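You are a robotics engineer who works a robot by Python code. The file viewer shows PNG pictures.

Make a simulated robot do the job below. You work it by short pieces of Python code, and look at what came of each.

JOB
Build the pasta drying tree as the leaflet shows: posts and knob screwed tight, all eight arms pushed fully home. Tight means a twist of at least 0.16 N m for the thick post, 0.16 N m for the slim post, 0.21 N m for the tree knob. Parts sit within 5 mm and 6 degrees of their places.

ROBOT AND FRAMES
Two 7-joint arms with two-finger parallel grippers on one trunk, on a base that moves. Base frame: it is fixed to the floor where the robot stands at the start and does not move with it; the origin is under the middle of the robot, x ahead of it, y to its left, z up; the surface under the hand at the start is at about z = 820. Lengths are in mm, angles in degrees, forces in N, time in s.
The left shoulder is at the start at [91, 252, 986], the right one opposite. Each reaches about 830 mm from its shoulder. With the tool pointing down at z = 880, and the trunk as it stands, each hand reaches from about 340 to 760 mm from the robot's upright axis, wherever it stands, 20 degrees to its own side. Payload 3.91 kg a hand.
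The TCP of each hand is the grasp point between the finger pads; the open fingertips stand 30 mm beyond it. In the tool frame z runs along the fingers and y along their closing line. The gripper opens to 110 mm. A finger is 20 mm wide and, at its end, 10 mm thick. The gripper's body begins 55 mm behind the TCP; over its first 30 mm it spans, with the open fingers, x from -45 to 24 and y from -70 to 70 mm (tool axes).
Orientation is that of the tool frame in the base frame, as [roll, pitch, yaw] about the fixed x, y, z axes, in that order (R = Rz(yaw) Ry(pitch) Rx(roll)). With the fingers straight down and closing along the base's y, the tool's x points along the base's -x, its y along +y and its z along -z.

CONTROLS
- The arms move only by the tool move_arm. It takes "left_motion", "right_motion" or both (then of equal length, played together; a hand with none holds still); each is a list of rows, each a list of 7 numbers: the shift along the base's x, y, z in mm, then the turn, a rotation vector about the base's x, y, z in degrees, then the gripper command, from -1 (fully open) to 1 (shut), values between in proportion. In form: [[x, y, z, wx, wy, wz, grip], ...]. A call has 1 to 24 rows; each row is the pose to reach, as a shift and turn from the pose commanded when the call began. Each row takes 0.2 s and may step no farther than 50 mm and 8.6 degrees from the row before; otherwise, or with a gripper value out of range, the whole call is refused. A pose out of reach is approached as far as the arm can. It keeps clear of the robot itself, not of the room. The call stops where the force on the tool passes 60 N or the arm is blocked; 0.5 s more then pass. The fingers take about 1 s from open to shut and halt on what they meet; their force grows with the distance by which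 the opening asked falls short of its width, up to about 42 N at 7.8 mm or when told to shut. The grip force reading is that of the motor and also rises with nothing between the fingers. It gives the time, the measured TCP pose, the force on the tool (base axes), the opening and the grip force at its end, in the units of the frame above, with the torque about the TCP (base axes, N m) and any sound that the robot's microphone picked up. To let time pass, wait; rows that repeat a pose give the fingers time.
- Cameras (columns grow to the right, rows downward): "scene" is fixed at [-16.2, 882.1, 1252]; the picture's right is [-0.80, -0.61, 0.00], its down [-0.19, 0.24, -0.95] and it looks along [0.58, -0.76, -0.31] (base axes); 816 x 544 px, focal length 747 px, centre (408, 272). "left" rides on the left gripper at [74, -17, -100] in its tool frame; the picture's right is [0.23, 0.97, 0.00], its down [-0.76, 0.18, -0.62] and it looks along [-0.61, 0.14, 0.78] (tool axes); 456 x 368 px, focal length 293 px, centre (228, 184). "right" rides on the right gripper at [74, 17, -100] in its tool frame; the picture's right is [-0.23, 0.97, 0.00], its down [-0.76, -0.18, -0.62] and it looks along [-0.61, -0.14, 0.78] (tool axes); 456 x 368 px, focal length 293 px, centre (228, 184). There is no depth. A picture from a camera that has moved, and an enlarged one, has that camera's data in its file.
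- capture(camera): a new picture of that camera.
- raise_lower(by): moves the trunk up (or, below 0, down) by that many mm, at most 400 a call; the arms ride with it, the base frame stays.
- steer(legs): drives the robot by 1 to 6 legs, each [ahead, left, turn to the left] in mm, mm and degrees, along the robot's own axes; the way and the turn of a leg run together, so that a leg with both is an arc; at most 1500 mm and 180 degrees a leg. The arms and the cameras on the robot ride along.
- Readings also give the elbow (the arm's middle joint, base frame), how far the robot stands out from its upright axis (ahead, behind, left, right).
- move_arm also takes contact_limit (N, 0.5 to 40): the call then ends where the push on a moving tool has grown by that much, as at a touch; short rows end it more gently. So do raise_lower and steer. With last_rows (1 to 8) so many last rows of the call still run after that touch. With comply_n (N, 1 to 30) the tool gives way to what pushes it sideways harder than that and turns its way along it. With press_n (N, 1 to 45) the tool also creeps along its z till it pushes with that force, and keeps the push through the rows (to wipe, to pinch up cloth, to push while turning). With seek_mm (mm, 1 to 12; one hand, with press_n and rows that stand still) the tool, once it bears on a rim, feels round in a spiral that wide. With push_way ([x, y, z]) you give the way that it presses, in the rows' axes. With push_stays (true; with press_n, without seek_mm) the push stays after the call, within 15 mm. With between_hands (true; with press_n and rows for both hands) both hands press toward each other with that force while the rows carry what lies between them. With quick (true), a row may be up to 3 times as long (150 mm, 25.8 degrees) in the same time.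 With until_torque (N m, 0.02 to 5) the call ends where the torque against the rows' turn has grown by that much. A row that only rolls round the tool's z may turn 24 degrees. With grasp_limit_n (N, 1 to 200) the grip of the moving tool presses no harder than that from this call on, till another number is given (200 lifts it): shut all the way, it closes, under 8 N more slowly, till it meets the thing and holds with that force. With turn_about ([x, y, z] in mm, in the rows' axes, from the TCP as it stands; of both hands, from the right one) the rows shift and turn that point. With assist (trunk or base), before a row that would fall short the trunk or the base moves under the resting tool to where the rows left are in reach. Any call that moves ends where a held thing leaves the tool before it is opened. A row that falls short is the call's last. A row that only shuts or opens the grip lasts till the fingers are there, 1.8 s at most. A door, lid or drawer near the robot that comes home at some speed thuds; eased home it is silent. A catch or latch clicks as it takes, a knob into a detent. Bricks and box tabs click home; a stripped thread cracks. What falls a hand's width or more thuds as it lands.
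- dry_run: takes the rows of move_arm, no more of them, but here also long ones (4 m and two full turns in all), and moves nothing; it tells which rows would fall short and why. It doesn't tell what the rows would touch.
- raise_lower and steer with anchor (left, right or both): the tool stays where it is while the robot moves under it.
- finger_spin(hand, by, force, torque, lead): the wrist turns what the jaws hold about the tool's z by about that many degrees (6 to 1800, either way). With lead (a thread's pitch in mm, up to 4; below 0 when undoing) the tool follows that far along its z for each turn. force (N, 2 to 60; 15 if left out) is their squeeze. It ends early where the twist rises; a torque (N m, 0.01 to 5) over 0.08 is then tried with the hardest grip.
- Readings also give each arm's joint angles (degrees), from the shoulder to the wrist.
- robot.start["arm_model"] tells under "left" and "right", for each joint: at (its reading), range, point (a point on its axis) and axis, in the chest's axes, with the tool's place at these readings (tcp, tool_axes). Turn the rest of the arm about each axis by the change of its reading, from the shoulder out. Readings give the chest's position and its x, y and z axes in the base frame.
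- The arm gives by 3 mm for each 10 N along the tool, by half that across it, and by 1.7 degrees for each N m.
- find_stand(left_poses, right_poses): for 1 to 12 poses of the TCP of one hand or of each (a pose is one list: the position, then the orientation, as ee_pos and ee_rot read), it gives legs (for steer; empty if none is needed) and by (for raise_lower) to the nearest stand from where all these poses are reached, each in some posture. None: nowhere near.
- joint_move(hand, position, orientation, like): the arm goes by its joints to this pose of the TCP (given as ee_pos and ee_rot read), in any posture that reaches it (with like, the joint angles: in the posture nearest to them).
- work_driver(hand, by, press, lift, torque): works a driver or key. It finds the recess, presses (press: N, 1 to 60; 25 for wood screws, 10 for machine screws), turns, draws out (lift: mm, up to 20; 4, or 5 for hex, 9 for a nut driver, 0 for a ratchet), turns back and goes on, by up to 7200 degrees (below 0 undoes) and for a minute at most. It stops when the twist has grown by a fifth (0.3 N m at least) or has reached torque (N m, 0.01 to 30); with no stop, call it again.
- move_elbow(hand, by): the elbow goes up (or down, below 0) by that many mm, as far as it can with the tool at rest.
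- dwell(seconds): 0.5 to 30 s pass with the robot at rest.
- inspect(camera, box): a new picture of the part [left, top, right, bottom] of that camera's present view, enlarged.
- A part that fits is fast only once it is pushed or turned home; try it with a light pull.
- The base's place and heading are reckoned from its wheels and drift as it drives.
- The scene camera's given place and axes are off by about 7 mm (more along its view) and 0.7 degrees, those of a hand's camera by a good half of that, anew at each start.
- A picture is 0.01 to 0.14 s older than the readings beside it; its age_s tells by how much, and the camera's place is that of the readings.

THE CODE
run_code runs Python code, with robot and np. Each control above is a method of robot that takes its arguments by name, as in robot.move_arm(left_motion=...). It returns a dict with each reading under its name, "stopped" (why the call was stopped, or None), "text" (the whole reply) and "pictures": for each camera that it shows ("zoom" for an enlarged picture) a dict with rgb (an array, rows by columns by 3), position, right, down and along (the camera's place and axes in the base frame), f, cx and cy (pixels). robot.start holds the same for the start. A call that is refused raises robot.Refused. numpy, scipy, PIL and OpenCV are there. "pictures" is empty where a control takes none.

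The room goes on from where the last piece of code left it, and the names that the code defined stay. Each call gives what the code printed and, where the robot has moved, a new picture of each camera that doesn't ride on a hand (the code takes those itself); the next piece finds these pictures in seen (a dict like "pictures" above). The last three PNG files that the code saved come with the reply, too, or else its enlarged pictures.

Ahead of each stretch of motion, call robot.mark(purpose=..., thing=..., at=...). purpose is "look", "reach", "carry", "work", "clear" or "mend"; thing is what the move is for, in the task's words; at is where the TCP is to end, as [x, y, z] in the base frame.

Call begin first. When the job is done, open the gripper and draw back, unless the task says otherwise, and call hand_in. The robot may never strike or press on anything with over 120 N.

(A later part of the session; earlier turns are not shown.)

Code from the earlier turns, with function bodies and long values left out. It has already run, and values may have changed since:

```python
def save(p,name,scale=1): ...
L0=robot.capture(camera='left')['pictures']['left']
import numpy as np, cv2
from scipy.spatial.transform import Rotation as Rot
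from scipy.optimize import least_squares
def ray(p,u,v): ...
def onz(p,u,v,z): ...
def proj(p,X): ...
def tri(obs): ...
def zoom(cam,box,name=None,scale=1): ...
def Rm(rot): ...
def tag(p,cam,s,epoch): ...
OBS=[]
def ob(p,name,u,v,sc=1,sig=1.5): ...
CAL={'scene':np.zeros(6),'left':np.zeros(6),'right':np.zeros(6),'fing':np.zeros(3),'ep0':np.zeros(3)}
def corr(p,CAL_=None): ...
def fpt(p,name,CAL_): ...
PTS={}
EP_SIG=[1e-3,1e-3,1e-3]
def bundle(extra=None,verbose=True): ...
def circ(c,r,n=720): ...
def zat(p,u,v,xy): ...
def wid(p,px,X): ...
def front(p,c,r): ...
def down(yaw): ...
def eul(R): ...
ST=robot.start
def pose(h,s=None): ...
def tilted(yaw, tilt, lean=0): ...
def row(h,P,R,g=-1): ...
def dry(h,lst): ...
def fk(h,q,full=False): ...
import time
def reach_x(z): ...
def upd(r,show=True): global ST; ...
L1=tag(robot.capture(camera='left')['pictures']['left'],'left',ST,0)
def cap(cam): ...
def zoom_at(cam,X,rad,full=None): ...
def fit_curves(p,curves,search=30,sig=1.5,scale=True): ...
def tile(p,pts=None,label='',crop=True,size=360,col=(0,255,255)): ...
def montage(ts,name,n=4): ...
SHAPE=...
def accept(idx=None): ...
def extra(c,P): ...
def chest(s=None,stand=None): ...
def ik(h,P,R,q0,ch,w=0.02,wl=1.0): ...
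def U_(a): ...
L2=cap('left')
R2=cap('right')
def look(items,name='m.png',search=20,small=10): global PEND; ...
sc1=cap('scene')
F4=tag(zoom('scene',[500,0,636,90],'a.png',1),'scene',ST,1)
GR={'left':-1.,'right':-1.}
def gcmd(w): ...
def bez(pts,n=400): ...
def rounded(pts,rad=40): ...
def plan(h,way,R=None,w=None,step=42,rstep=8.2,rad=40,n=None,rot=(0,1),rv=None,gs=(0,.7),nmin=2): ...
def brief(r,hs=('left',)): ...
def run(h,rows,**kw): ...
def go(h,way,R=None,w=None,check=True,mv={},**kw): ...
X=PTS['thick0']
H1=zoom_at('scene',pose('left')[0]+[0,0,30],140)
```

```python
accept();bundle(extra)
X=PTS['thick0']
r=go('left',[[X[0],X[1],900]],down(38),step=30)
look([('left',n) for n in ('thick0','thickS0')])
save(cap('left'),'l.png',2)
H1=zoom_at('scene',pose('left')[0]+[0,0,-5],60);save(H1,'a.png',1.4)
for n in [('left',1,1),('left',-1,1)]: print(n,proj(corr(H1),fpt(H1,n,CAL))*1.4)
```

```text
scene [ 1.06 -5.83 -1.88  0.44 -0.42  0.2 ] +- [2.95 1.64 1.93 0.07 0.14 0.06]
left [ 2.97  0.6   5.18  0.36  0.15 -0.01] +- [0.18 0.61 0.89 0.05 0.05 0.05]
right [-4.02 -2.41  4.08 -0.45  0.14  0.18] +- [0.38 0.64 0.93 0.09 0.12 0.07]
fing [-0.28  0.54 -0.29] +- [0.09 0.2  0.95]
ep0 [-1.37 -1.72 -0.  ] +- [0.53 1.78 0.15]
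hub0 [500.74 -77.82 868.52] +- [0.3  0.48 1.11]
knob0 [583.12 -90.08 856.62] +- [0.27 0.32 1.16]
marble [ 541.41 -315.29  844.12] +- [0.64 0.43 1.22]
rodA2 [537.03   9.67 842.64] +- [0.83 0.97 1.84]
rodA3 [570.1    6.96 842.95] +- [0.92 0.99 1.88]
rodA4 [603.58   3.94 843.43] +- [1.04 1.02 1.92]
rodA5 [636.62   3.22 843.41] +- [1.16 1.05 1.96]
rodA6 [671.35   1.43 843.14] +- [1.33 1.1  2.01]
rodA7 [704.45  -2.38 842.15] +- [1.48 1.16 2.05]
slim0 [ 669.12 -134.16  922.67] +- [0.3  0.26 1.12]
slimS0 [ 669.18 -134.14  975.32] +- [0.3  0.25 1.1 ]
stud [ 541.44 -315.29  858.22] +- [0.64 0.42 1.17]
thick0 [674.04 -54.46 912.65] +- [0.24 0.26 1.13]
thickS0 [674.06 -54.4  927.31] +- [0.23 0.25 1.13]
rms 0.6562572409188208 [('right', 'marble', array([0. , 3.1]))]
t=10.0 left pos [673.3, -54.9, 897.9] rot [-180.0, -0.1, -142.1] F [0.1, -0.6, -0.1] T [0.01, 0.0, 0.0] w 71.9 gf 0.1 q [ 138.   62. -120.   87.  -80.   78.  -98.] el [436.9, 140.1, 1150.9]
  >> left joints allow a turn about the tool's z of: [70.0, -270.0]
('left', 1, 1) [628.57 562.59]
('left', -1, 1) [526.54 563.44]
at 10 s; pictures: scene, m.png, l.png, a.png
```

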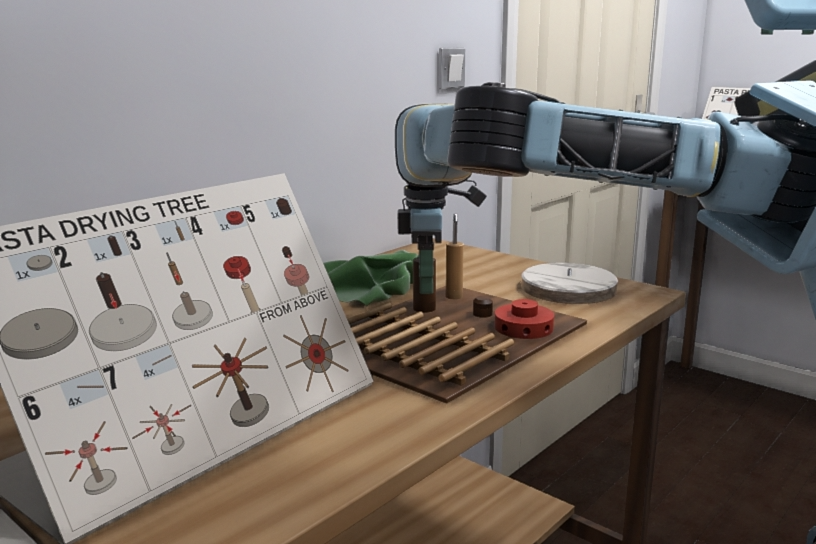

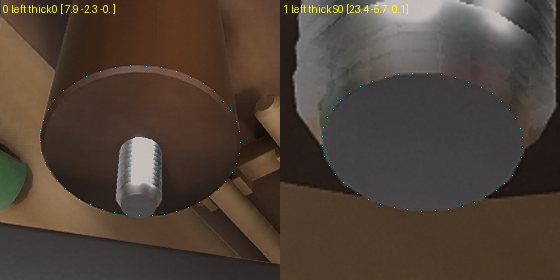

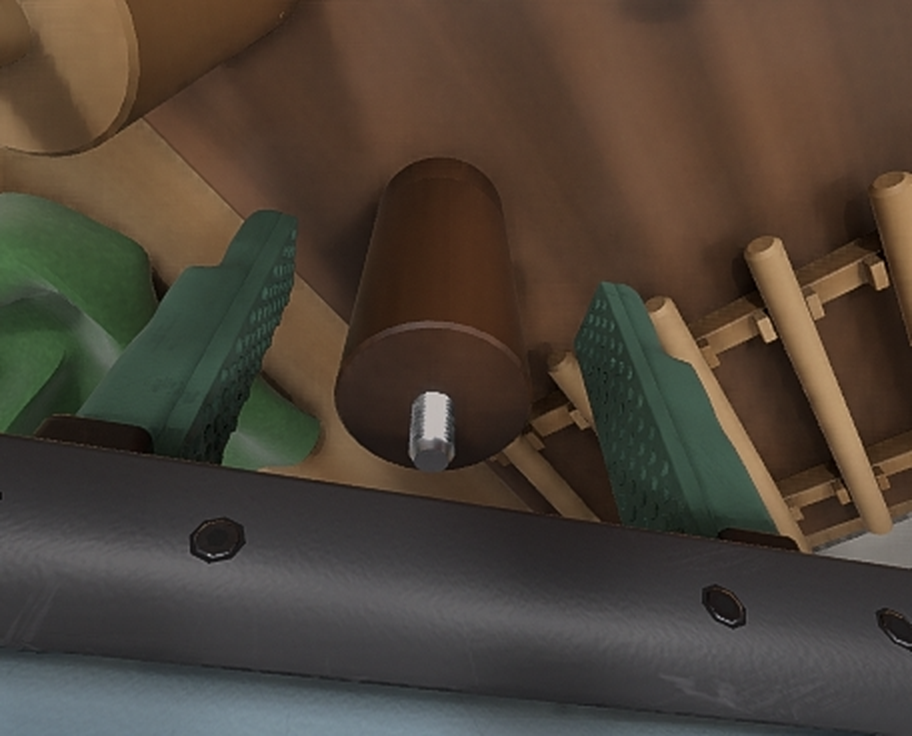

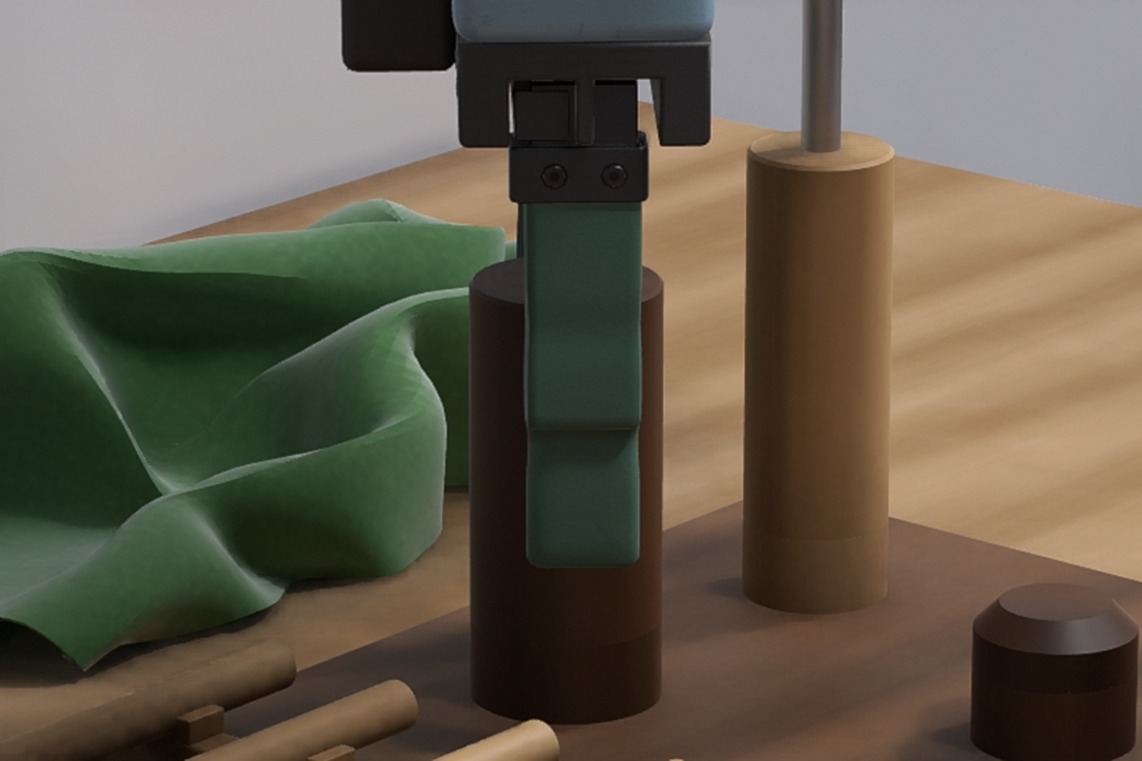

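```python
accept()
ob(H1,('left',1,1),633,562,1.4,3)
NOISE={}
def pkey(p,h): return (h,)+tuple(p['T'][h][0])
def nz(p,h,N):
    e=N.get(pkey(p,h));P=p['T'][h][0]
    if e is None: return np.eye(3),np.zeros(3)
    R=Rot.from_rotvec(np.radians(e[3:])).as_matrix();return R,P-R@P+e[:3]
_corr=corr if '_corr' not in globals() else _corr
_fpt=fpt if '_fpt' not in globals() else _fpt
def corr(p,CAL_=None,N=None):
    q=_corr(p,CAL_)
    if p['cam']!='scene':
        R,t=nz(p,p['cam'],NOISE if N is None else N);q.update(position=R@q['position']+t,right=R@q['right'],down=R@q['down'],along=R@q['along'])
    return q
def fpt(p,n,CAL_,N=None):
    R,t=nz(p,n[0],NOISE if N is None else N);return R@_fpt(p,n,CAL_)+t
def bundle(extra=None,verbose=True,show=None):
    names=sorted({o[1] for o in OBS if isinstance(o[1],str)})
    for n in names:
        if n not in PTS:
            oo=[(corr(o[0]),o[2],o[3]) for o in OBS if o[1]==n];PTS[n]=tri(oo)[0] if len(oo)>1 else onz(*oo[0],850)
    nk=[]
    for o in OBS:
        for h in ([o[0]['cam']] if o[0]['cam']!='scene' else [])+([] if isinstance(o[1],str) else [o[1][0]]):
            if pkey(o[0],h) not in nk: nk.append(pkey(o[0],h))
    keys=list(CAL)
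    x0=np.concatenate([CAL[k] for k in keys]+[PTS[n] for n in names]+[NOISE.get(k,np.zeros(6)) for k in nk])
    def unpack(x):
        c={};i=0
        for k in keys: c[k]=x[i:i+len(CAL[k])];i+=len(CAL[k])
        P={n:x[i+3*j:i+3*j+3] for j,n in enumerate(names)};i+=3*len(names)
        return c,P,{k:x[i+6*j:i+6*j+6] for j,k in enumerate(nk)}
    def res(x):
        c,P,N=unpack(x);r=[];cache={}
        for p,n,u,v,s in OBS:
            if id(p) not in cache: cache[id(p)]=corr(p,c,N)
            X=P[n] if isinstance(n,str) else fpt(p,n,c,N)
            r+=list((proj(cache[id(p)],X)-[u,v])/s)
        r+=list(c['scene']/[5,5,8,.5,.5,.5])+list(c['left']/[3,3,4,.3,.3,.3])+list(c['right']/[3,3,4,.3,.3,.3])+list(c['fing']/[.5,1,1])+list(c['ep0']/EP_SIG)
        for k in nk: r+=list(N[k]/[.4,.4,.4,.06,.06,.06])
        if extra: r+=list(extra(c,P))
        return np.array(r)
    s=least_squares(res,x0,loss='soft_l1',f_scale=2,max_nfev=12)
    c,P,N=unpack(s.x);CAL.update(c);PTS.update(P);NOISE.update(N)
    cs,Ps,_=unpack(np.sqrt(np.diag(np.linalg.pinv(s.jac.T@s.jac))))
    if verbose:
        for k in keys: print(k,c[k],'+-',cs[k])
        for n in (show or names): print(n,P[n],'+-',Ps[n])
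        for k in nk[-7:]: print(k[0],np.array(k[1:]),N[k])
        rr=res(s.x)[:2*len(OBS)].reshape(-1,2)
        print('rms',np.sqrt((rr**2).mean()),[(o[0]['cam'],o[1],e.round(1)) for o,e in zip(OBS,rr) if np.abs(e).max()>2.5])
t0=time.time();bundle(extra,show=['thick0','slim0','stud','knob0','hub0']);print(time.time()-t0)
print(pose('left')[0])
```

```text
scene [ 0.26 -5.34 -3.25  0.44 -0.4   0.21] +- [3.25 1.9  2.02 0.09 0.15 0.08]
left [2.81 0.71 4.48 0.36 0.2  0.05] +- [0.26 0.63 0.95 0.1  0.08 0.07]
right [-3.8  -2.11  3.44 -0.37  0.06  0.14] +- [0.43 0.67 0.99 0.13 0.14 0.08]
fing [-0.22  0.82 -0.24] +- [0.09 0.24 0.94]
ep0 [-1.28 -1.04  0.01] +- [0.74 1.92 0.16]
thick0 [673.82 -53.73 912.12] +- [0.4  0.43 1.1 ]
slim0 [ 668.92 -133.58  922.15] +- [0.42 0.4  1.1 ]
stud [ 540.94 -314.85  857.61] +- [0.79 0.61 1.17]
knob0 [582.79 -89.29 856.12] +- [0.44 0.47 1.12]
hub0 [500.26 -76.92 868.08] +- [0.45 0.61 1.1 ]
left [ 527.5  139.6 1159.7] [-0.01  0.1  -0.03  0.01  0.03 -0.01]
right [ 467.7 -297.  1158.4] [-0.07 -0.01 -0.09  0.    0.03 -0.04]
left [ 529.   138.8 1287.4] [-0.16 -0.18 -0.23  0.01 -0.02 -0.  ]
right [ 467.9 -296.8 1287.6] [ 0.24  0.08  0.15  0.02 -0.05  0.02]
left [ 545.1 -341.6 1288.4] [-0.3  -0.16  0.03 -0.04  0.03  0.01]
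left [676.  -52.3 995.8] [-0.22  0.58  0.07  0.02  0.01 -0.  ]
left [673.3 -54.9 897.9] [ 0.62 -0.34  0.07 -0.    0.01  0.  ]
rms 0.56549456858158 []
1.401723861694336
[673.3 -54.9 897.9]
at 10 s; pictures: none, as the robot has not moved
```

```python
r=run('left',[[0,1.2,0,0,0,0,gcmd(50)],[0,1.2,0,0,0,0,gcmd(28)]])
p,R=pose('left')
def inhand(h,X,shape,search=25,name='m.png'):
    # fit a level circle set near X with the hand camera, height fixed
    pz=zoom_at(h,X,max(r for r,_ in shape)*1.3+6)
    d,q=fit_curves(pz,[circ(X+[0,0,dz],r,120) for r,dz in shape],search)
    c=corr(pz);u=proj(c,X)+d[:2];Y=onz(c,u[0],u[1],X[2]);P,R=pose(h)
    tile(pz,q,str(d.round(1))).save(name);print('fit',d,'at',Y,'in tool',R.T@(Y-P));return R.T@(Y-P)
off=inhand('left',np.array([p[0],p[1],PTS['thick0'][2]]),SHAPE['thick0'])
assert 33<r['left_grip_width']<39
TC=PTS['stud'].copy()
robot.mark(purpose='carry',thing='thick post',at=[float(TC[0]),float(TC[1]),926])
r=go('left',[[p[0],p[1],975],[598,-100,980],[TC[0],TC[1],970],[TC[0],TC[1],938]],down(70),rad=35,step=38)
p,R=pose('left')
off2=inhand('left',p+R@off,SHAPE['thick0'])
H1=zoom_at('scene',TC+[0,0,30],50);save(H1,'a.png',1.4);print(proj(corr(H1),TC)*1.4,proj(corr(H1),p+R@(off+[0,0,84.5]))*1.4)
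L3=cap('left');save(L3,'l.png',2)
```

```text
t=10.9 left pos [674.5, -53.9, 899.8] rot [-179.8, 0.0, -142.1] F [1.3, -2.4, -0.3] T [-0.1, -0.07, 0.05] w 36.9 gf 36.1 q [ 138.   63. -120.   87.  -81.   77.  -98.] el [438.5, 137.5, 1153.2]
  >> left joints allow a turn about the tool's z of: [70.0, -270.0]
fit [ 7.44  6.17 -0.04] at [674.4  -51.81 912.12] in tool [ -1.2    1.67 -12.33]
t=13.9 left pos [540.0, -314.3, 937.4] rot [179.9, 0.0, -110.0] F [-0.5, 0.2, -0.4] T [0.01, 0.0, 0.03] w 36.9 gf 36.1 q [ 140.   33. -115.  101.  -75.   74.  -25.] el [489.8, -19.3, 1203.2]
  >> left joints allow a turn about the tool's z of: [150.0, -210.0]
fit [8.16 0.81 0.57] at [ 537.33 -312.21  949.73] in tool [ -1.06   3.25 -12.32]
[560.32 513.85] [567.11 484.35]
at 14 s; pictures: scene, m.png, a.png, l.png
```

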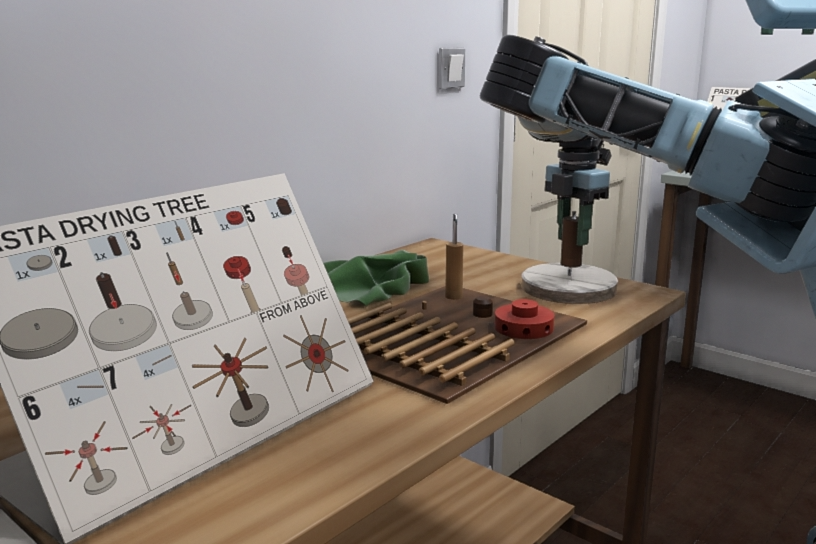

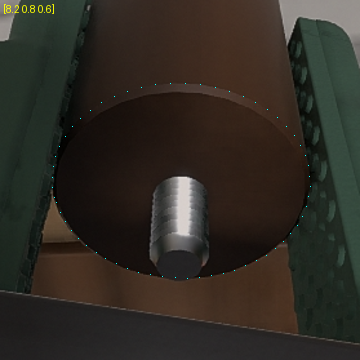

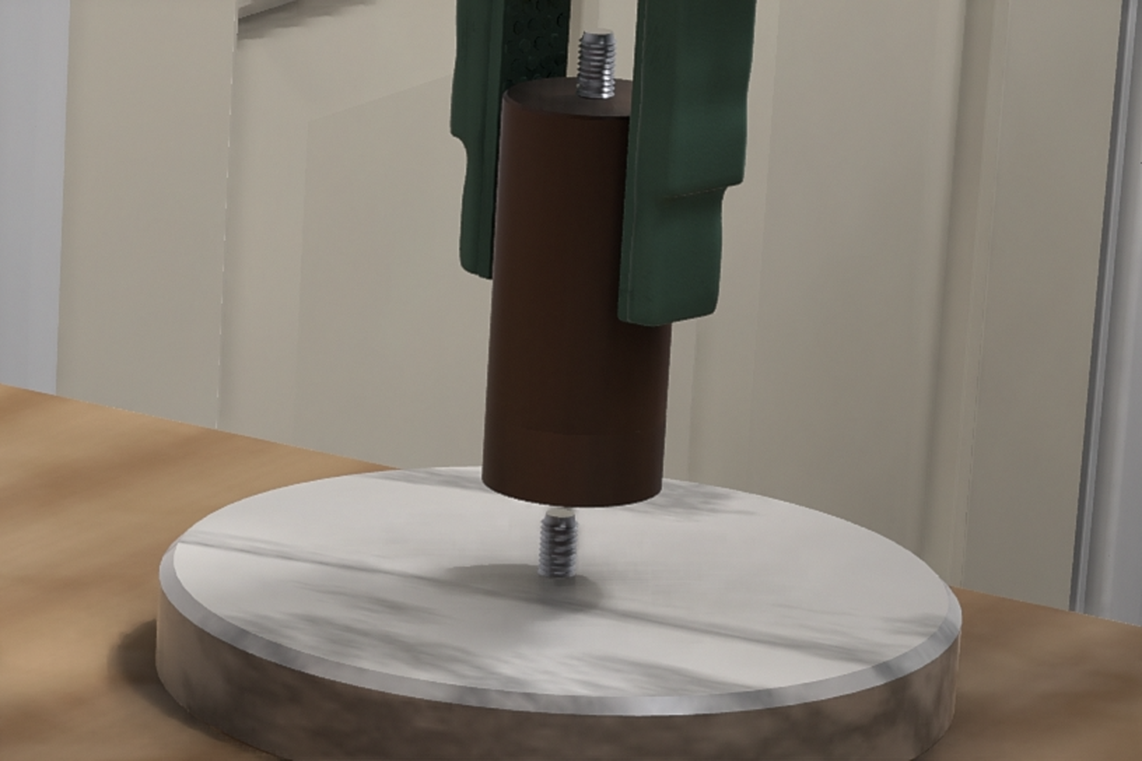

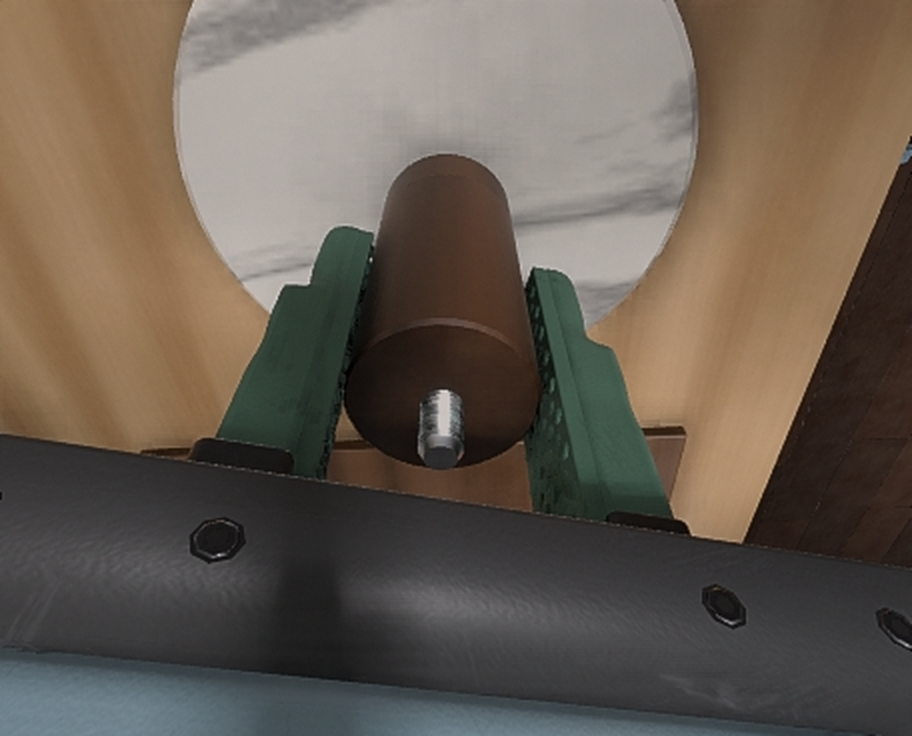

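```python
def intool(p,h,u,v,z=None,x=None):
    c=_corr(p);P,R,_=p['T'][h];o,d=ray(c,u,v);o=R.T@(o-P);d=R.T@d
    return o+d*((z-o[2])/d[2] if z is not None else (x-o[0])/d[0])
K=tag(zoom('left',[160,68,290,172],'a.png',2.5),'left',ST,1)
print(intool(L3,'left',374/2,233/2,29.8),intool(L3,'left',531/2,267/2,29.8))
p,R=pose('left')
# foot of the post, near half circle, in the hand camera
def arc(c,r,a0,a1,n=60):
    t=np.radians(np.linspace(a0,a1,n));return np.stack([c[0]+r*np.cos(t),c[1]+r*np.sin(t),np.full(n,c[2])],1)
Xb=p+R@(off2+[0,0,84.5]);cc=corr(K);a=np.degrees(np.arctan2(*(cc['position']-Xb)[1::-1]))
d,q=fit_curves(K,[arc(Xb,19,a-72,a+72)],10,scale=False);u=proj(cc,Xb)+d;print('foot',onz(cc,*u,Xb[2]),R.T@(onz(cc,*u,Xb[2])-p));t1=tile(K,q)
cs=corr(H1);d2,q2=fit_curves(H1,[arc(Xb,19,115-88,115+88)],10,scale=False);u2=proj(cs,Xb)+d2;t2=tile(H1,q2)
print('foot tri',tri([(cc,*u),(cs,*u2)]))
M=tag(zoom('left',[75,0,365,200]),'left',ST,1);Xm=PTS['marble']-[0,0,3]
d3,q3=fit_curves(M,[circ(Xm,85,200),circ(Xm+[0,0,3],82,200)],6,sig=.8);cm=corr(M);print('marble',d3,onz(cm,*(proj(cm,Xm)+d3[:2]),Xm[2]),Xm)
montage([t1,t2,tile(M,q3,crop=False)],'m.png')
```

```text
[  9.76 -16.18  29.8 ] [ 9.58 22.19 29.8 ]
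foot [ 537.15 -312.51  865.23] [-0.71  3.17 72.18]
foot tri (array([ 537.38, -312.67,  865.92]), [np.float64(0.3008722090884933), np.float64(0.30087220908854917)])
marble [ 1.77 -0.13  0.25] [ 540.15 -314.81  840.56] [ 540.92 -314.85  840.56]
at 14 s; pictures: a.png, m.png
```

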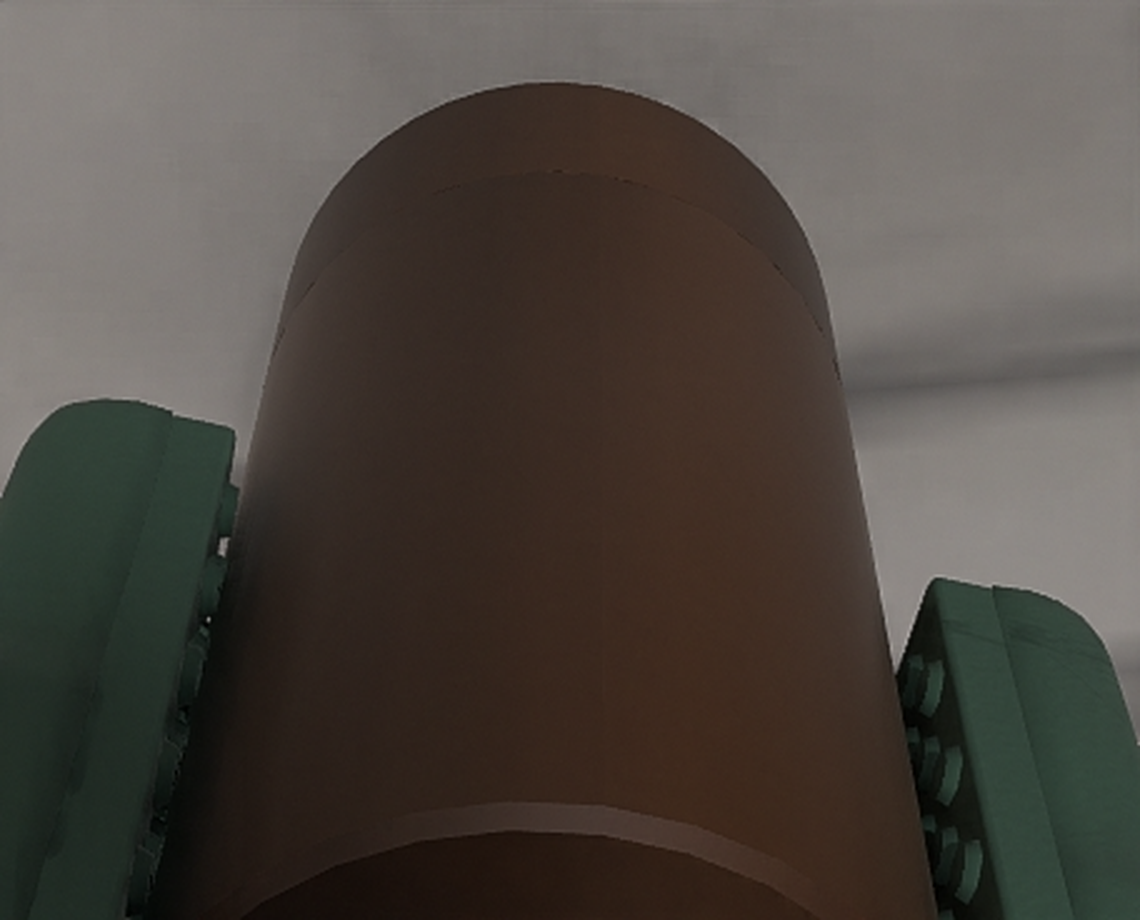

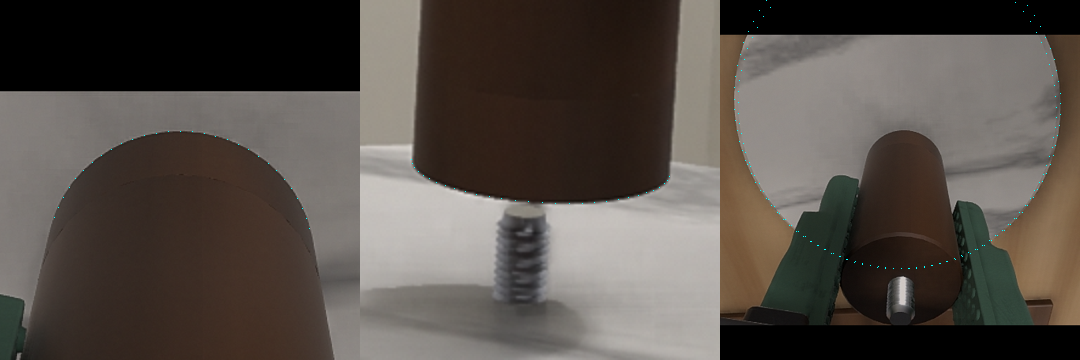

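```python
OBS.append((M,'marbleB',*(proj(cm,Xm)+d3[:2]),.7));PTS['marbleB']=Xm.copy()
def extra(c,P):
    r=[]
    for a,b,dz in (('thickS0','thick0',14.5),('slimS0','slim0',52.5),('stud','marble',14),('marble','marbleB',3)):
        d=P[a]-P[b];r+=[d[0]/.1,d[1]/.1,(d[2]-dz)/.4]
    return r
bundle(extra,verbose=False);TC=PTS['stud'].copy();print(TC)
robot.mark(purpose='carry',thing='thick post',at=[float(TC[0]),float(TC[1]),928])
g=GR['left']
rows=[[0,0,0,0,0,float(a),g] for a in (10,30,53,76,99,122,145,166,176)]
print(robot.dry_run(left_motion=rows)['text'])
r=run('left',rows,grasp_limit_n=15)
p,R=pose('left')
off3=inhand('left',p+R@np.array([-1,1.5,-12.3]),SHAPE['thick0'])
def foot(Xb,r,h='left',tiles=None):
    K=zoom_at(h,Xb,r*1.5);cc=corr(K);a=np.degrees(np.arctan2(*(cc['position']-Xb)[1::-1]))
    d,q=fit_curves(K,[arc(Xb,r,a-70,a+70)],16,scale=False);u=proj(cc,Xb)+d
    H=zoom_at('scene',Xb,45);cs=corr(H);d2,q2=fit_curves(H,[arc(Xb,r,115-88,115+88)],12,scale=False);u2=proj(cs,Xb)+d2
    X,e=tri([(cc,*u),(cs,*u2)]);print('foot',X,np.array(e),'hand only',onz(cc,*u,Xb[2]))
    montage([tile(K,q),tile(H,q2),tile(H,None,crop=False)],'a.png');return X
Xf=foot(p+R@(off3+[0,0,84.5]),19)
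```

```text
[ 540.46 -314.74  857.61]
every row is in reach
t=16.2 left pos [540.2, -314.0, 938.3] rot [-180.0, 0.0, 66.1] F [-0.2, -0.6, -1.1] T [0.02, 0.03, 0.01] w 37.0 gf 18.5 q [ 146.   30. -123.  101.  -70.   69.  149.] el [476.8, -28.9, 1231.0]
  >> left joints allow a turn about the tool's z of: [320.0, -30.0]
fit [-1.7  12.25 -0.25] at [ 540.22 -318.52  950.6 ] in tool [ -4.13   1.85 -12.3 ]
foot [ 540.18 -318.12  864.76] [0.56 0.56] hand only [ 540.79 -317.21  866.1 ]
at 16 s; pictures: scene, m.png, a.png
```

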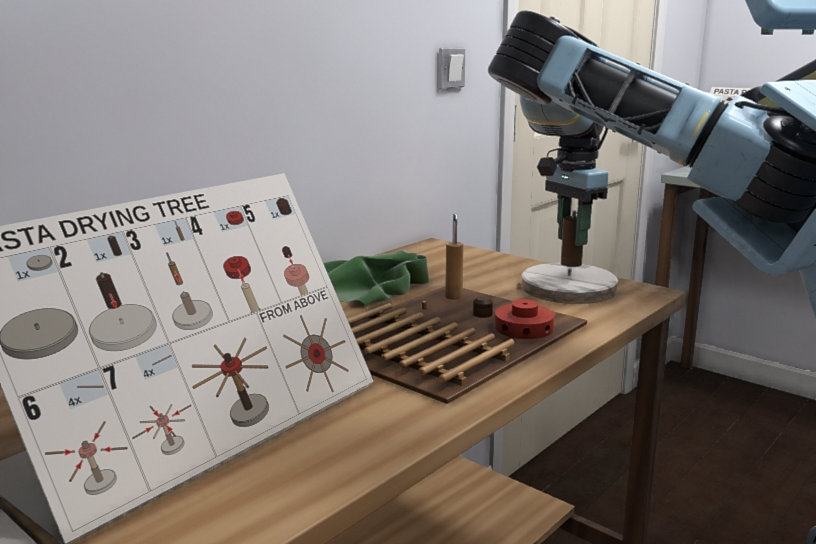

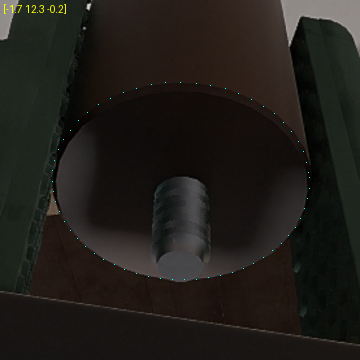

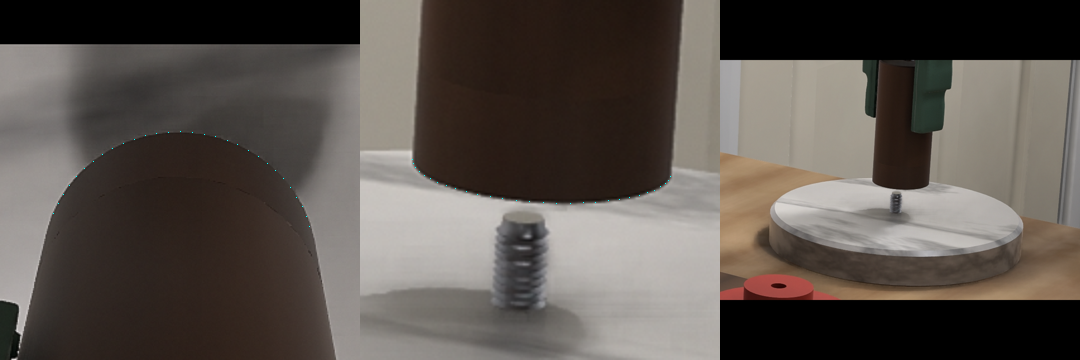

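```python
M2=tag(zoom('left',[75,0,365,200]),'left',ST,1);Xm=PTS['marbleB']
d3,q3=fit_curves(M2,[circ(Xm,85.1,200),circ(Xm+[0,0,3],82.1,200)],6,sig=.8);cm=corr(M2);print('marble',d3,onz(cm,*(proj(cm,Xm)+d3[:2]),Xm[2]),Xm)
OBS.append((M2,'marbleB',*(proj(cm,Xm)+d3[:2]),.7))
bundle(extra,show=['stud','slim0','knob0','hub0']);TC=PTS['stud'].copy()
def both(X,shape,h='left',search=20):
    o=[];ts=[]
    for cam in (h,'scene'):
        pz=zoom_at(cam,X,max(r for r,_ in shape)*1.3+6)
        d,q=fit_curves(pz,[circ(X+[0,0,dz],r,120) for r,dz in shape],search if cam==h else 8)
        c=corr(pz);o.append((c,*(proj(c,X)+d[:2])));ts.append(tile(pz,q,str(d.round(1))))
    montage(ts,'m.png');Y,e=tri(o);print('both',Y,np.array(e));return Y
Xt=both(p+R@off3,SHAPE['thick0']);Xf=foot(Xf,19)
print(R.T@(Xt-p),R.T@(Xf-p))
L4=cap('left');save({'rgb':np.hstack([L3['rgb'][50:280,130:330],L4['rgb'][50:280,130:330]])},'l.png',3)
```

```text
marble [8.71 5.46 0.3 ] [ 543.66 -317.81  840.54] [ 540.42 -314.73  840.54]
scene [ 2.9  -4.58 -1.95  0.5  -0.5   0.16] +- [2.68 1.87 1.89 0.08 0.12 0.08]
left [2.81 0.63 4.06 0.33 0.16 0.02] +- [0.27 0.63 0.94 0.09 0.08 0.07]
right [-3.73 -2.16  2.91 -0.43  0.04  0.14] +- [0.43 0.67 0.96 0.13 0.14 0.08]
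fing [-0.18  1.   -0.26] +- [0.09 0.23 0.94]
ep0 [-1.5  -3.12  0.16] +- [0.71 1.55 0.14]
stud [ 541.64 -315.77  858.23] +- [0.51 0.38 1.13]
slim0 [ 668.94 -134.04  922.68] +- [0.38 0.36 1.07]
knob0 [582.83 -90.01 856.64] +- [0.41 0.4  1.09]
hub0 [500.35 -77.82 868.48] +- [0.43 0.49 1.07]
left [ 529.   138.8 1287.4] [-0.16 -0.12 -0.36  0.02 -0.01 -0.01]
right [ 467.9 -296.8 1287.6] [ 0.22  0.09  0.16  0.02 -0.05  0.02]
left [ 545.1 -341.6 1288.4] [-0.2  -0.19  0.13 -0.04  0.01  0.02]
left [676.  -52.3 995.8] [-0.22  0.39  0.03  0.02  0.01 -0.  ]
left [673.3 -54.9 897.9] [ 0.66 -0.6   0.17  0.    0.01  0.01]
left [ 540.  -314.3  937.4] [ 0.92 -0.3  -0.06 -0.01 -0.02  0.  ]
left [ 540.2 -314.   938.3] [-1.33  0.95 -0.18  0.02  0.03 -0.  ]
rms 0.6508759349732696 []
both [ 539.6  -316.64  951.68] [0.71 0.71]
foot [ 539.22 -315.63  866.7 ] [0.13 0.13] hand only [ 539.14 -316.38  864.76]
[ -2.65   0.52 -13.38] [-1.89 -0.24 71.6 ]
at 16 s; pictures: m.png, a.png, l.png
```

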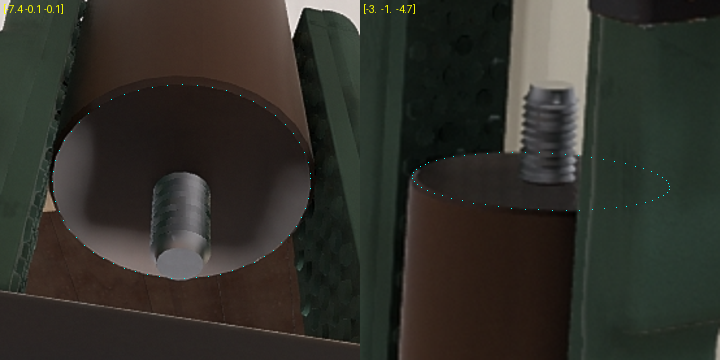

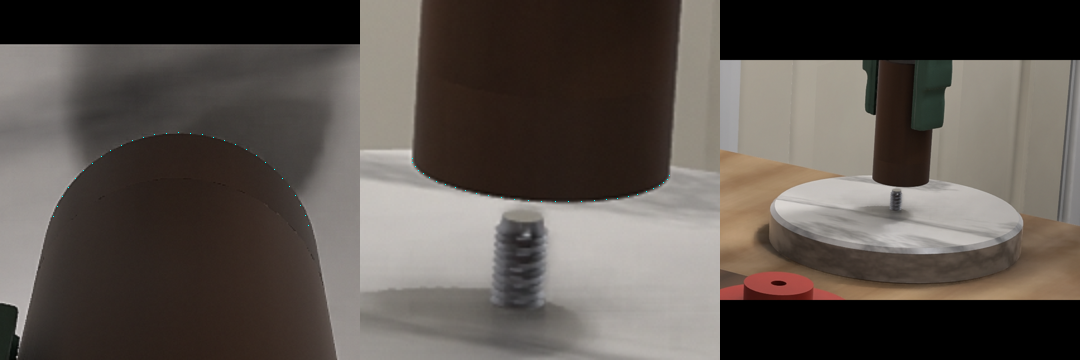

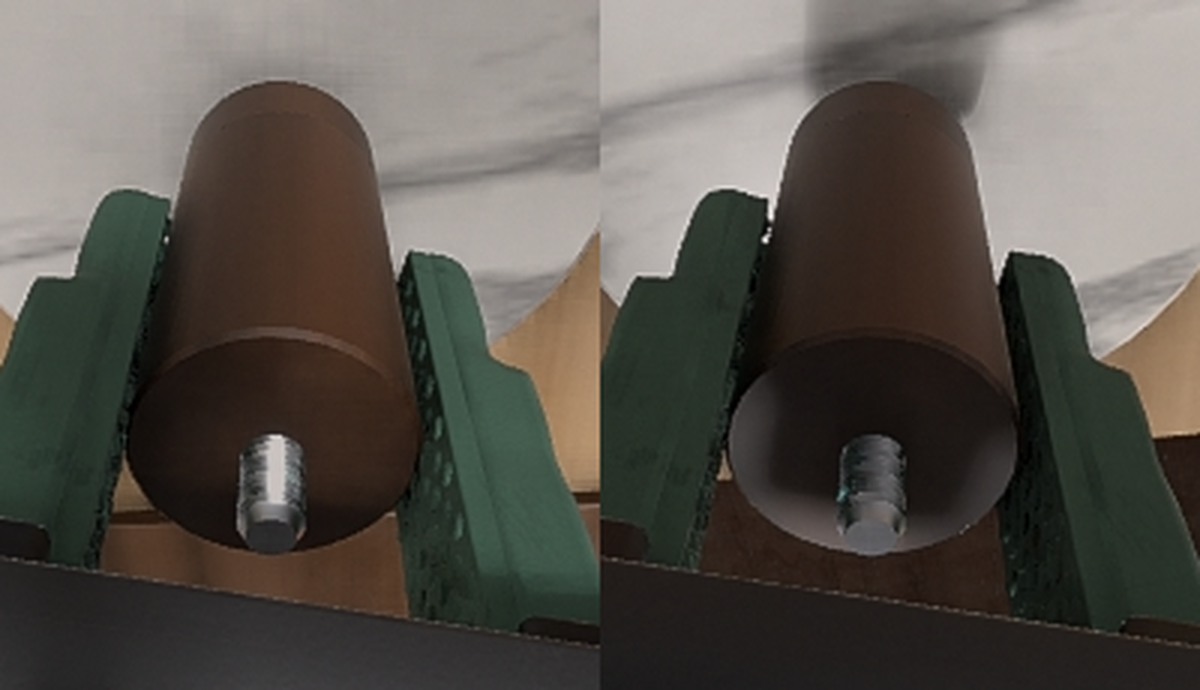

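```python
seenk=set()
for p_ in [o[0] for o in OBS]+[L3,L4]:
    if p_['cam']=='scene': continue
    P,R_,w=p_['T'][p_['cam']];k=(tuple(P),tuple(p_['position']))
    if k in seenk: continue
    seenk.add(k)
    nom=np.array([74,-17 if p_['cam']=='left' else 17,-100])
    print(p_['cam'],P,R_.T@(p_['position']-P),'world diff',p_['position']-P-R_@nom,(R_.T@p_['along']*100),(R_.T@p_['right']*100))
r=robot.capture(camera='left');print(r.keys(),r['text'])
```

```text
left [ 527.5  139.6 1159.7] [ 74.43 -18.07 -99.5 ] world diff [-0.43 -1.07 -0.5 ] [-60.74  14.05  78.18] [22.74 97.38  0.16]
right [ 467.7 -297.  1158.4] [  73.    17.8 -101.9] world diff [1.  0.8 1.9] [-60.71 -14.15  78.19] [-22.74  97.38  -0.02]
left [ 529.   138.8 1287.4] [ 75.93 -18.15 -99.57] world diff [-1.93 -1.15 -0.43] [-60.75  14.22  78.15] [22.8  97.36 -0.01]
right [ 467.9 -296.8 1287.6] [  73.31   17.45 -100.05] world diff [0.69 0.44 0.06] [-60.69 -14.2   78.2 ] [-22.54  97.43   0.19]
left [ 545.1 -341.6 1288.4] [  74.67  -16.91 -100.8 ] world diff [-0.58  0.35  0.8 ] [-60.61  14.26  78.25] [22.85 97.35 -0.04]
left [676.  -52.3 995.8] [ 74.89 -17.22 -99.73] world diff [-0.56 -0.72 -0.27] [-60.56  13.93  78.34] [22.36 97.47 -0.05]
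left [673.3 -54.9 897.9] [  76.38  -15.83 -102.07] world diff [-2.59 -0.54  2.07] [-60.67  14.39  78.18] [22.82 97.36 -0.23]
left [ 540.  -314.3  937.4] [  74.81  -15.03 -100.03] world diff [-2.13 -0.09  0.03] [-60.74  14.11  78.17] [22.69 97.39  0.06]
left [ 540.2 -314.   938.3] [  73.16  -16.56 -101.5 ] world diff [ 0.06 -0.94  1.5 ] [-60.74  14.19  78.16] [22.79 97.38  0.02]
dict_keys(['stopped', 'text', 'taken', 'pictures']) taken
at 16 s; pictures: none, as the robot has not moved
```

```python
NOM={'left':np.array([74,-17,-100.]),'right':np.array([74,17,-100.])}
def mount(h):
    s=1 if h=='left' else -1
    al=np.array([-.607,.1416*s,.782]);al/=np.linalg.norm(al);ri=np.array([.2273*s,.9738,0]);ri-=al*(ri@al);ri/=np.linalg.norm(ri)
    return np.stack([ri,np.cross(al,ri),al],1)
def settool(p,h,P,R=None):
    P=np.array(P,float);R=p['T'][h][1] if R is None else R
    p['T']=dict(p['T']);p['T'][h]=(P,R,p['T'][h][2])
    if p['cam']==h:
        if 'given' not in p: p['given']=(np.array(p['position']),np.stack([p['right'],p['down'],p['along']],1))
        M=R@mount(h);p.update(position=P+R@NOM[h],right=M[:,0],down=M[:,1],along=M[:,2])
o_=np.array([-.1,.95,.5])
fix={(527.5,139.6,1159.7):[527.6,138.9,1159.3],(467.7,-297.,1158.4):[468.2,-296.6,1159.2],(529.,138.8,1287.4):[528,138.4,1287.3],(467.9,-296.8,1287.6):[468.25,-296.6,1287.8],
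 (545.1,-341.6,1288.4):np.array([545.1,-341.6,1288.4])+o_*.7,(676.,-52.3,995.8):np.array([675.25,-53.74,995])+o_,(673.3,-54.9,897.9):np.array([673.29,-55.9,899.2])+o_,
 (540.,-314.3,937.4):np.array([539.73,-315.65,937.4])+o_,(540.2,-314.,938.3):np.array([539.731,-315.65,937.4])+o_}
for p_ in {id(x):x for x in [o[0] for o in OBS]+[L3,L4,L1,L2,L0]}.values():
    for h in ('left','right'):
        k=tuple(p_['T'][h][0])
        if k in fix: settool(p_,h,fix[k])
EST={'left':np.array(fix[(540.2,-314.,938.3)]),'right':np.array(ST['right_ee_pos'],float)}
ROT={'left':Rm(ST['left_ee_rot']),'right':Rm(ST['right_ee_rot'])}
def pose(h,s=None): return EST[h].copy(),ROT[h].copy()
def tag(p,cam,s,epoch):
    p['cam']=cam;p['epoch']=epoch;p['T']={h:(EST[h].copy(),Rm(s[h+'_ee_rot']),s[h+'_grip_width']) for h in ('left','right')}
    if cam!='scene': settool(p,cam,EST[cam])
    return p
def campos(h):
    p=robot.capture(camera=h)['pictures'][h];return np.array(p['position'])-Rm(ST[h+'_ee_rot'])@NOM[h]
def track(h,shift=None,rv=None,gain=.3):
    m=(np.array(ST[h+'_ee_pos'])*.6+campos(h)*.4);Rr=Rm(ST[h+'_ee_rot'])
    if shift is None: EST[h]=m;ROT[h]=Rr;return
    pr=EST[h]+np.array(shift);e=m-pr;EST[h]=pr+np.where(np.abs(e)>2,1,gain)*e
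    Rp=Rot.from_rotvec(np.radians(rv if rv is not None else [0,0,0])).as_matrix()@ROT[h];er=Rot.from_matrix(Rr@Rp.T).as_rotvec()
    ROT[h]=Rot.from_rotvec(er*(1 if np.degrees(np.linalg.norm(er))>.5 else .5)).as_matrix()@Rp
    print('  est',EST[h],'innov',e,np.degrees(er))
def run(h,rows,**kw):
    r=upd(robot.move_arm(**{h+'_motion':rows},**kw),False);GR[h]=rows[-1][6];brief(r,(h,))
    if r['stopped'] or 'press_n' in kw or 'comply_n' in kw: track(h);print('  est',EST[h],'stopped:',r['stopped'])
    else: track(h,rows[-1][:3],rows[-1][3:6])
    return r
NOISE.clear();bundle(extra,verbose=False);bundle(extra,show=['stud','thick0','slim0','knob0','hub0']);TC=PTS['stud'].copy()
p,R=pose('left')
print(intool(L3,'left',374/2,233/2,29.8),intool(L3,'left',531/2,267/2,29.8))
off3=inhand('left',p+R@np.array([-1,0,-12.8]),SHAPE['thick0'])
Xf=foot(p+R@(off3+[0,0,84.5]),19);print(p,TC)
```

```text
scene [ 3.61 -4.5  -1.23  0.52 -0.55  0.2 ] +- [2.44 1.83 1.84 0.08 0.11 0.07]
left [ 1.7  -0.34  4.63  0.29  0.2   0.05] +- [0.25 0.62 0.91 0.09 0.08 0.07]
right [-2.51 -0.34  2.76 -0.36 -0.02  0.04] +- [0.42 0.66 0.94 0.12 0.14 0.08]
fing [-0.23  0.75 -0.14] +- [0.09 0.22 0.93]
ep0 [-0.73 -2.53  0.03] +- [0.7  1.39 0.12]
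stud [ 542.32 -315.97  858.15] +- [0.35 0.32 1.1 ]
thick0 [674.71 -55.05 912.63] +- [0.37 0.35 1.06]
slim0 [ 669.69 -134.7   922.64] +- [0.35 0.32 1.06]
knob0 [583.78 -90.48 856.56] +- [0.38 0.35 1.08]
hub0 [501.15 -78.34 868.45] +- [0.41 0.43 1.06]
left [ 528.   138.4 1287.3] [ 0.04  0.05 -0.18  0.01  0.   -0.02]
right [ 468.25 -296.6  1287.8 ] [-0.01 -0.1  -0.05 -0.03  0.    0.03]
left [ 545.03 -340.94 1288.75] [-0.13  0.03  0.2   0.01  0.01  0.01]
left [675.15 -52.79 995.5 ] [ 0.48 -0.01  0.09  0.01 -0.01  0.  ]
left [673.19 -54.95 899.7 ] [-0.5   0.4  -0.16 -0.01 -0.    0.  ]
left [ 539.63 -314.7   937.9 ] [-0.28  0.05  0.    0.    0.01 -0.  ]
left [ 539.63 -314.7   937.9 ] [ 0.04 -0.19  0.07 -0.01 -0.   -0.  ]
rms 0.5302611176218085 [('right', 'marble', array([0.2, 2.8]))]
[  9.67 -19.24  29.8 ] [ 9.5  18.91 29.8 ]
fit [-0.36 -0.81 -0.61] at [ 539.2 -315.4  950.7] in tool [ -0.81  -0.11 -12.8 ]
foot [ 539.5  -315.41  866.96] [0.08 0.08] hand only [ 539.36 -315.79  866.2 ]
[ 539.63 -314.7   937.9 ] [ 542.32 -315.97  858.15]
at 16 s; pictures: m.png, a.png
```

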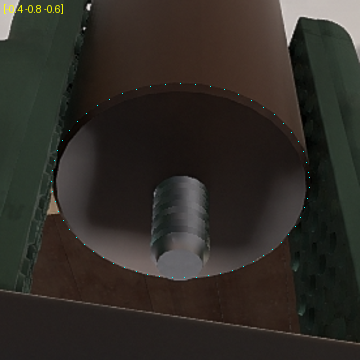

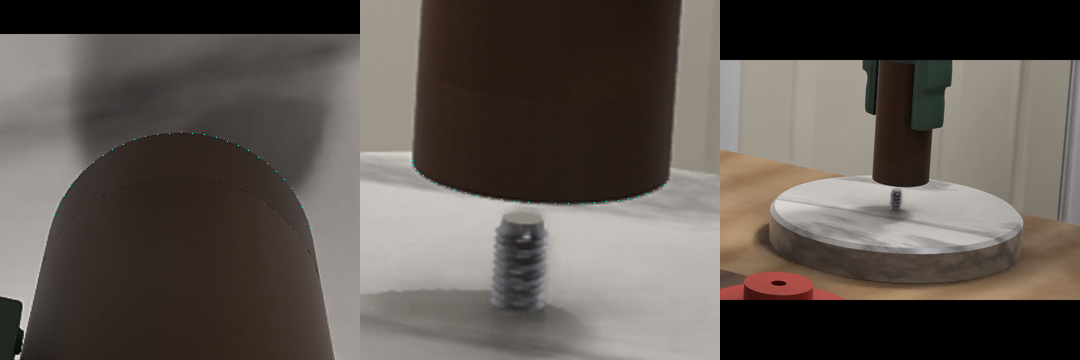

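```python
robot.mark(purpose='carry',thing='thick post',at=[float(TC[0]),float(TC[1]),926])
g=GR['left']
r=run('left',[[2.8,-.8,-3,0,0,0,g],[2.8,-.8,-6,0,0,0,g]]+[[2.8,-.8,-6-1.5*i,0,0,0,g] for i in range(1,9)],contact_limit=4)
p,R=pose('left')
Xf=foot(p+R@(off3+[0,0,84]),19)
```

```text
t=19.0 left pos [542.5, -315.3, 919.3] rot [-179.9, -0.1, 65.9] F [0.2, 0.3, -0.6] T [0.03, -0.02, 0.03] w 37.1 gf 16.4 q [ 144.   30. -124.  101.  -71.   67.  149.] el [479.4, -31.9, 1220.8]
  >> left joints allow a turn about the tool's z of: [320.0, -30.0]
  >> stopped in row 10 (left hand): the force on the tool changed by as much as was asked; the commanded pose now lies on the row's line, as far along as the tool got
  est [ 541.79 -315.56  919.96] stopped: stopped in row 10 (left hand): the force on the tool changed by as much as was asked; the commanded pose now lies on the row's line, as far along as the tool got
foot [ 542.61 -317.    843.99] [1.84 1.84] hand only [ 541.51 -316.08  848.76]
at 19 s; pictures: scene, a.png
```

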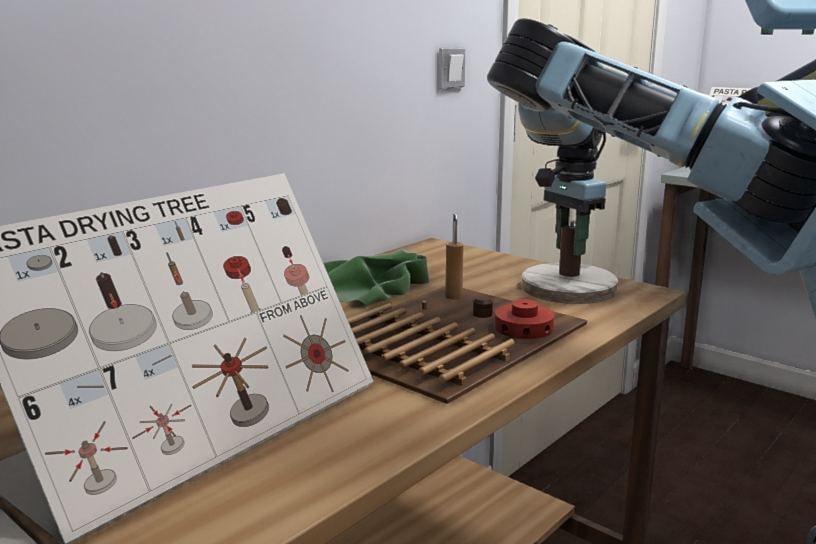

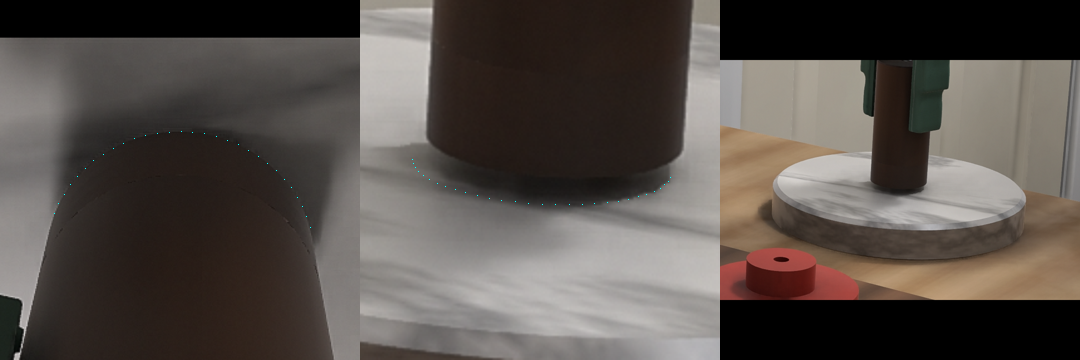

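```python
robot.mark(purpose='work',thing='thick post',at=[float(TC[0]),float(TC[1]),915.5])
g=GR['left']
angs=[10,28]+[28+22*i for i in range(1,13)]+[304]
rows=[[0,0,0,0,0,-float(a),g] for a in angs]
try: r=run('left',rows,press_n=3,until_torque=0.12,turn_about=[-.25,-.65,0])
except robot.Refused as e:
    print('refused',e)
def gap(z0,r_,name='a.png'):
    H=zoom_at('scene',np.array([TC[0],TC[1],z0+10]),40);c=corr(H)
    q=np.vstack([proj(c,arc([TC[0],TC[1],z0+dz],r_,115-88,115+88,40)) for dz in (0,4)])
    tile(H,q,size=700).save(name)
gap(844.2,19)
```

```text
t=23.1 left pos [543.1, -315.2, 919.4] rot [-180.0, 0.1, 122.0] F [0.8, 0.7, 2.0] T [0.05, 0.03, 0.05] w 37.1 gf 16.6 q [ 125.   36.  -98.  101.  -86.   85. -151.] el [496.0, -10.0, 1133.2]
  >> left joints allow a turn about the tool's z of: [20.0, -320.0]
  est [ 542.51 -315.84  919.25] stopped: None
at 23 s; pictures: scene, a.png
```

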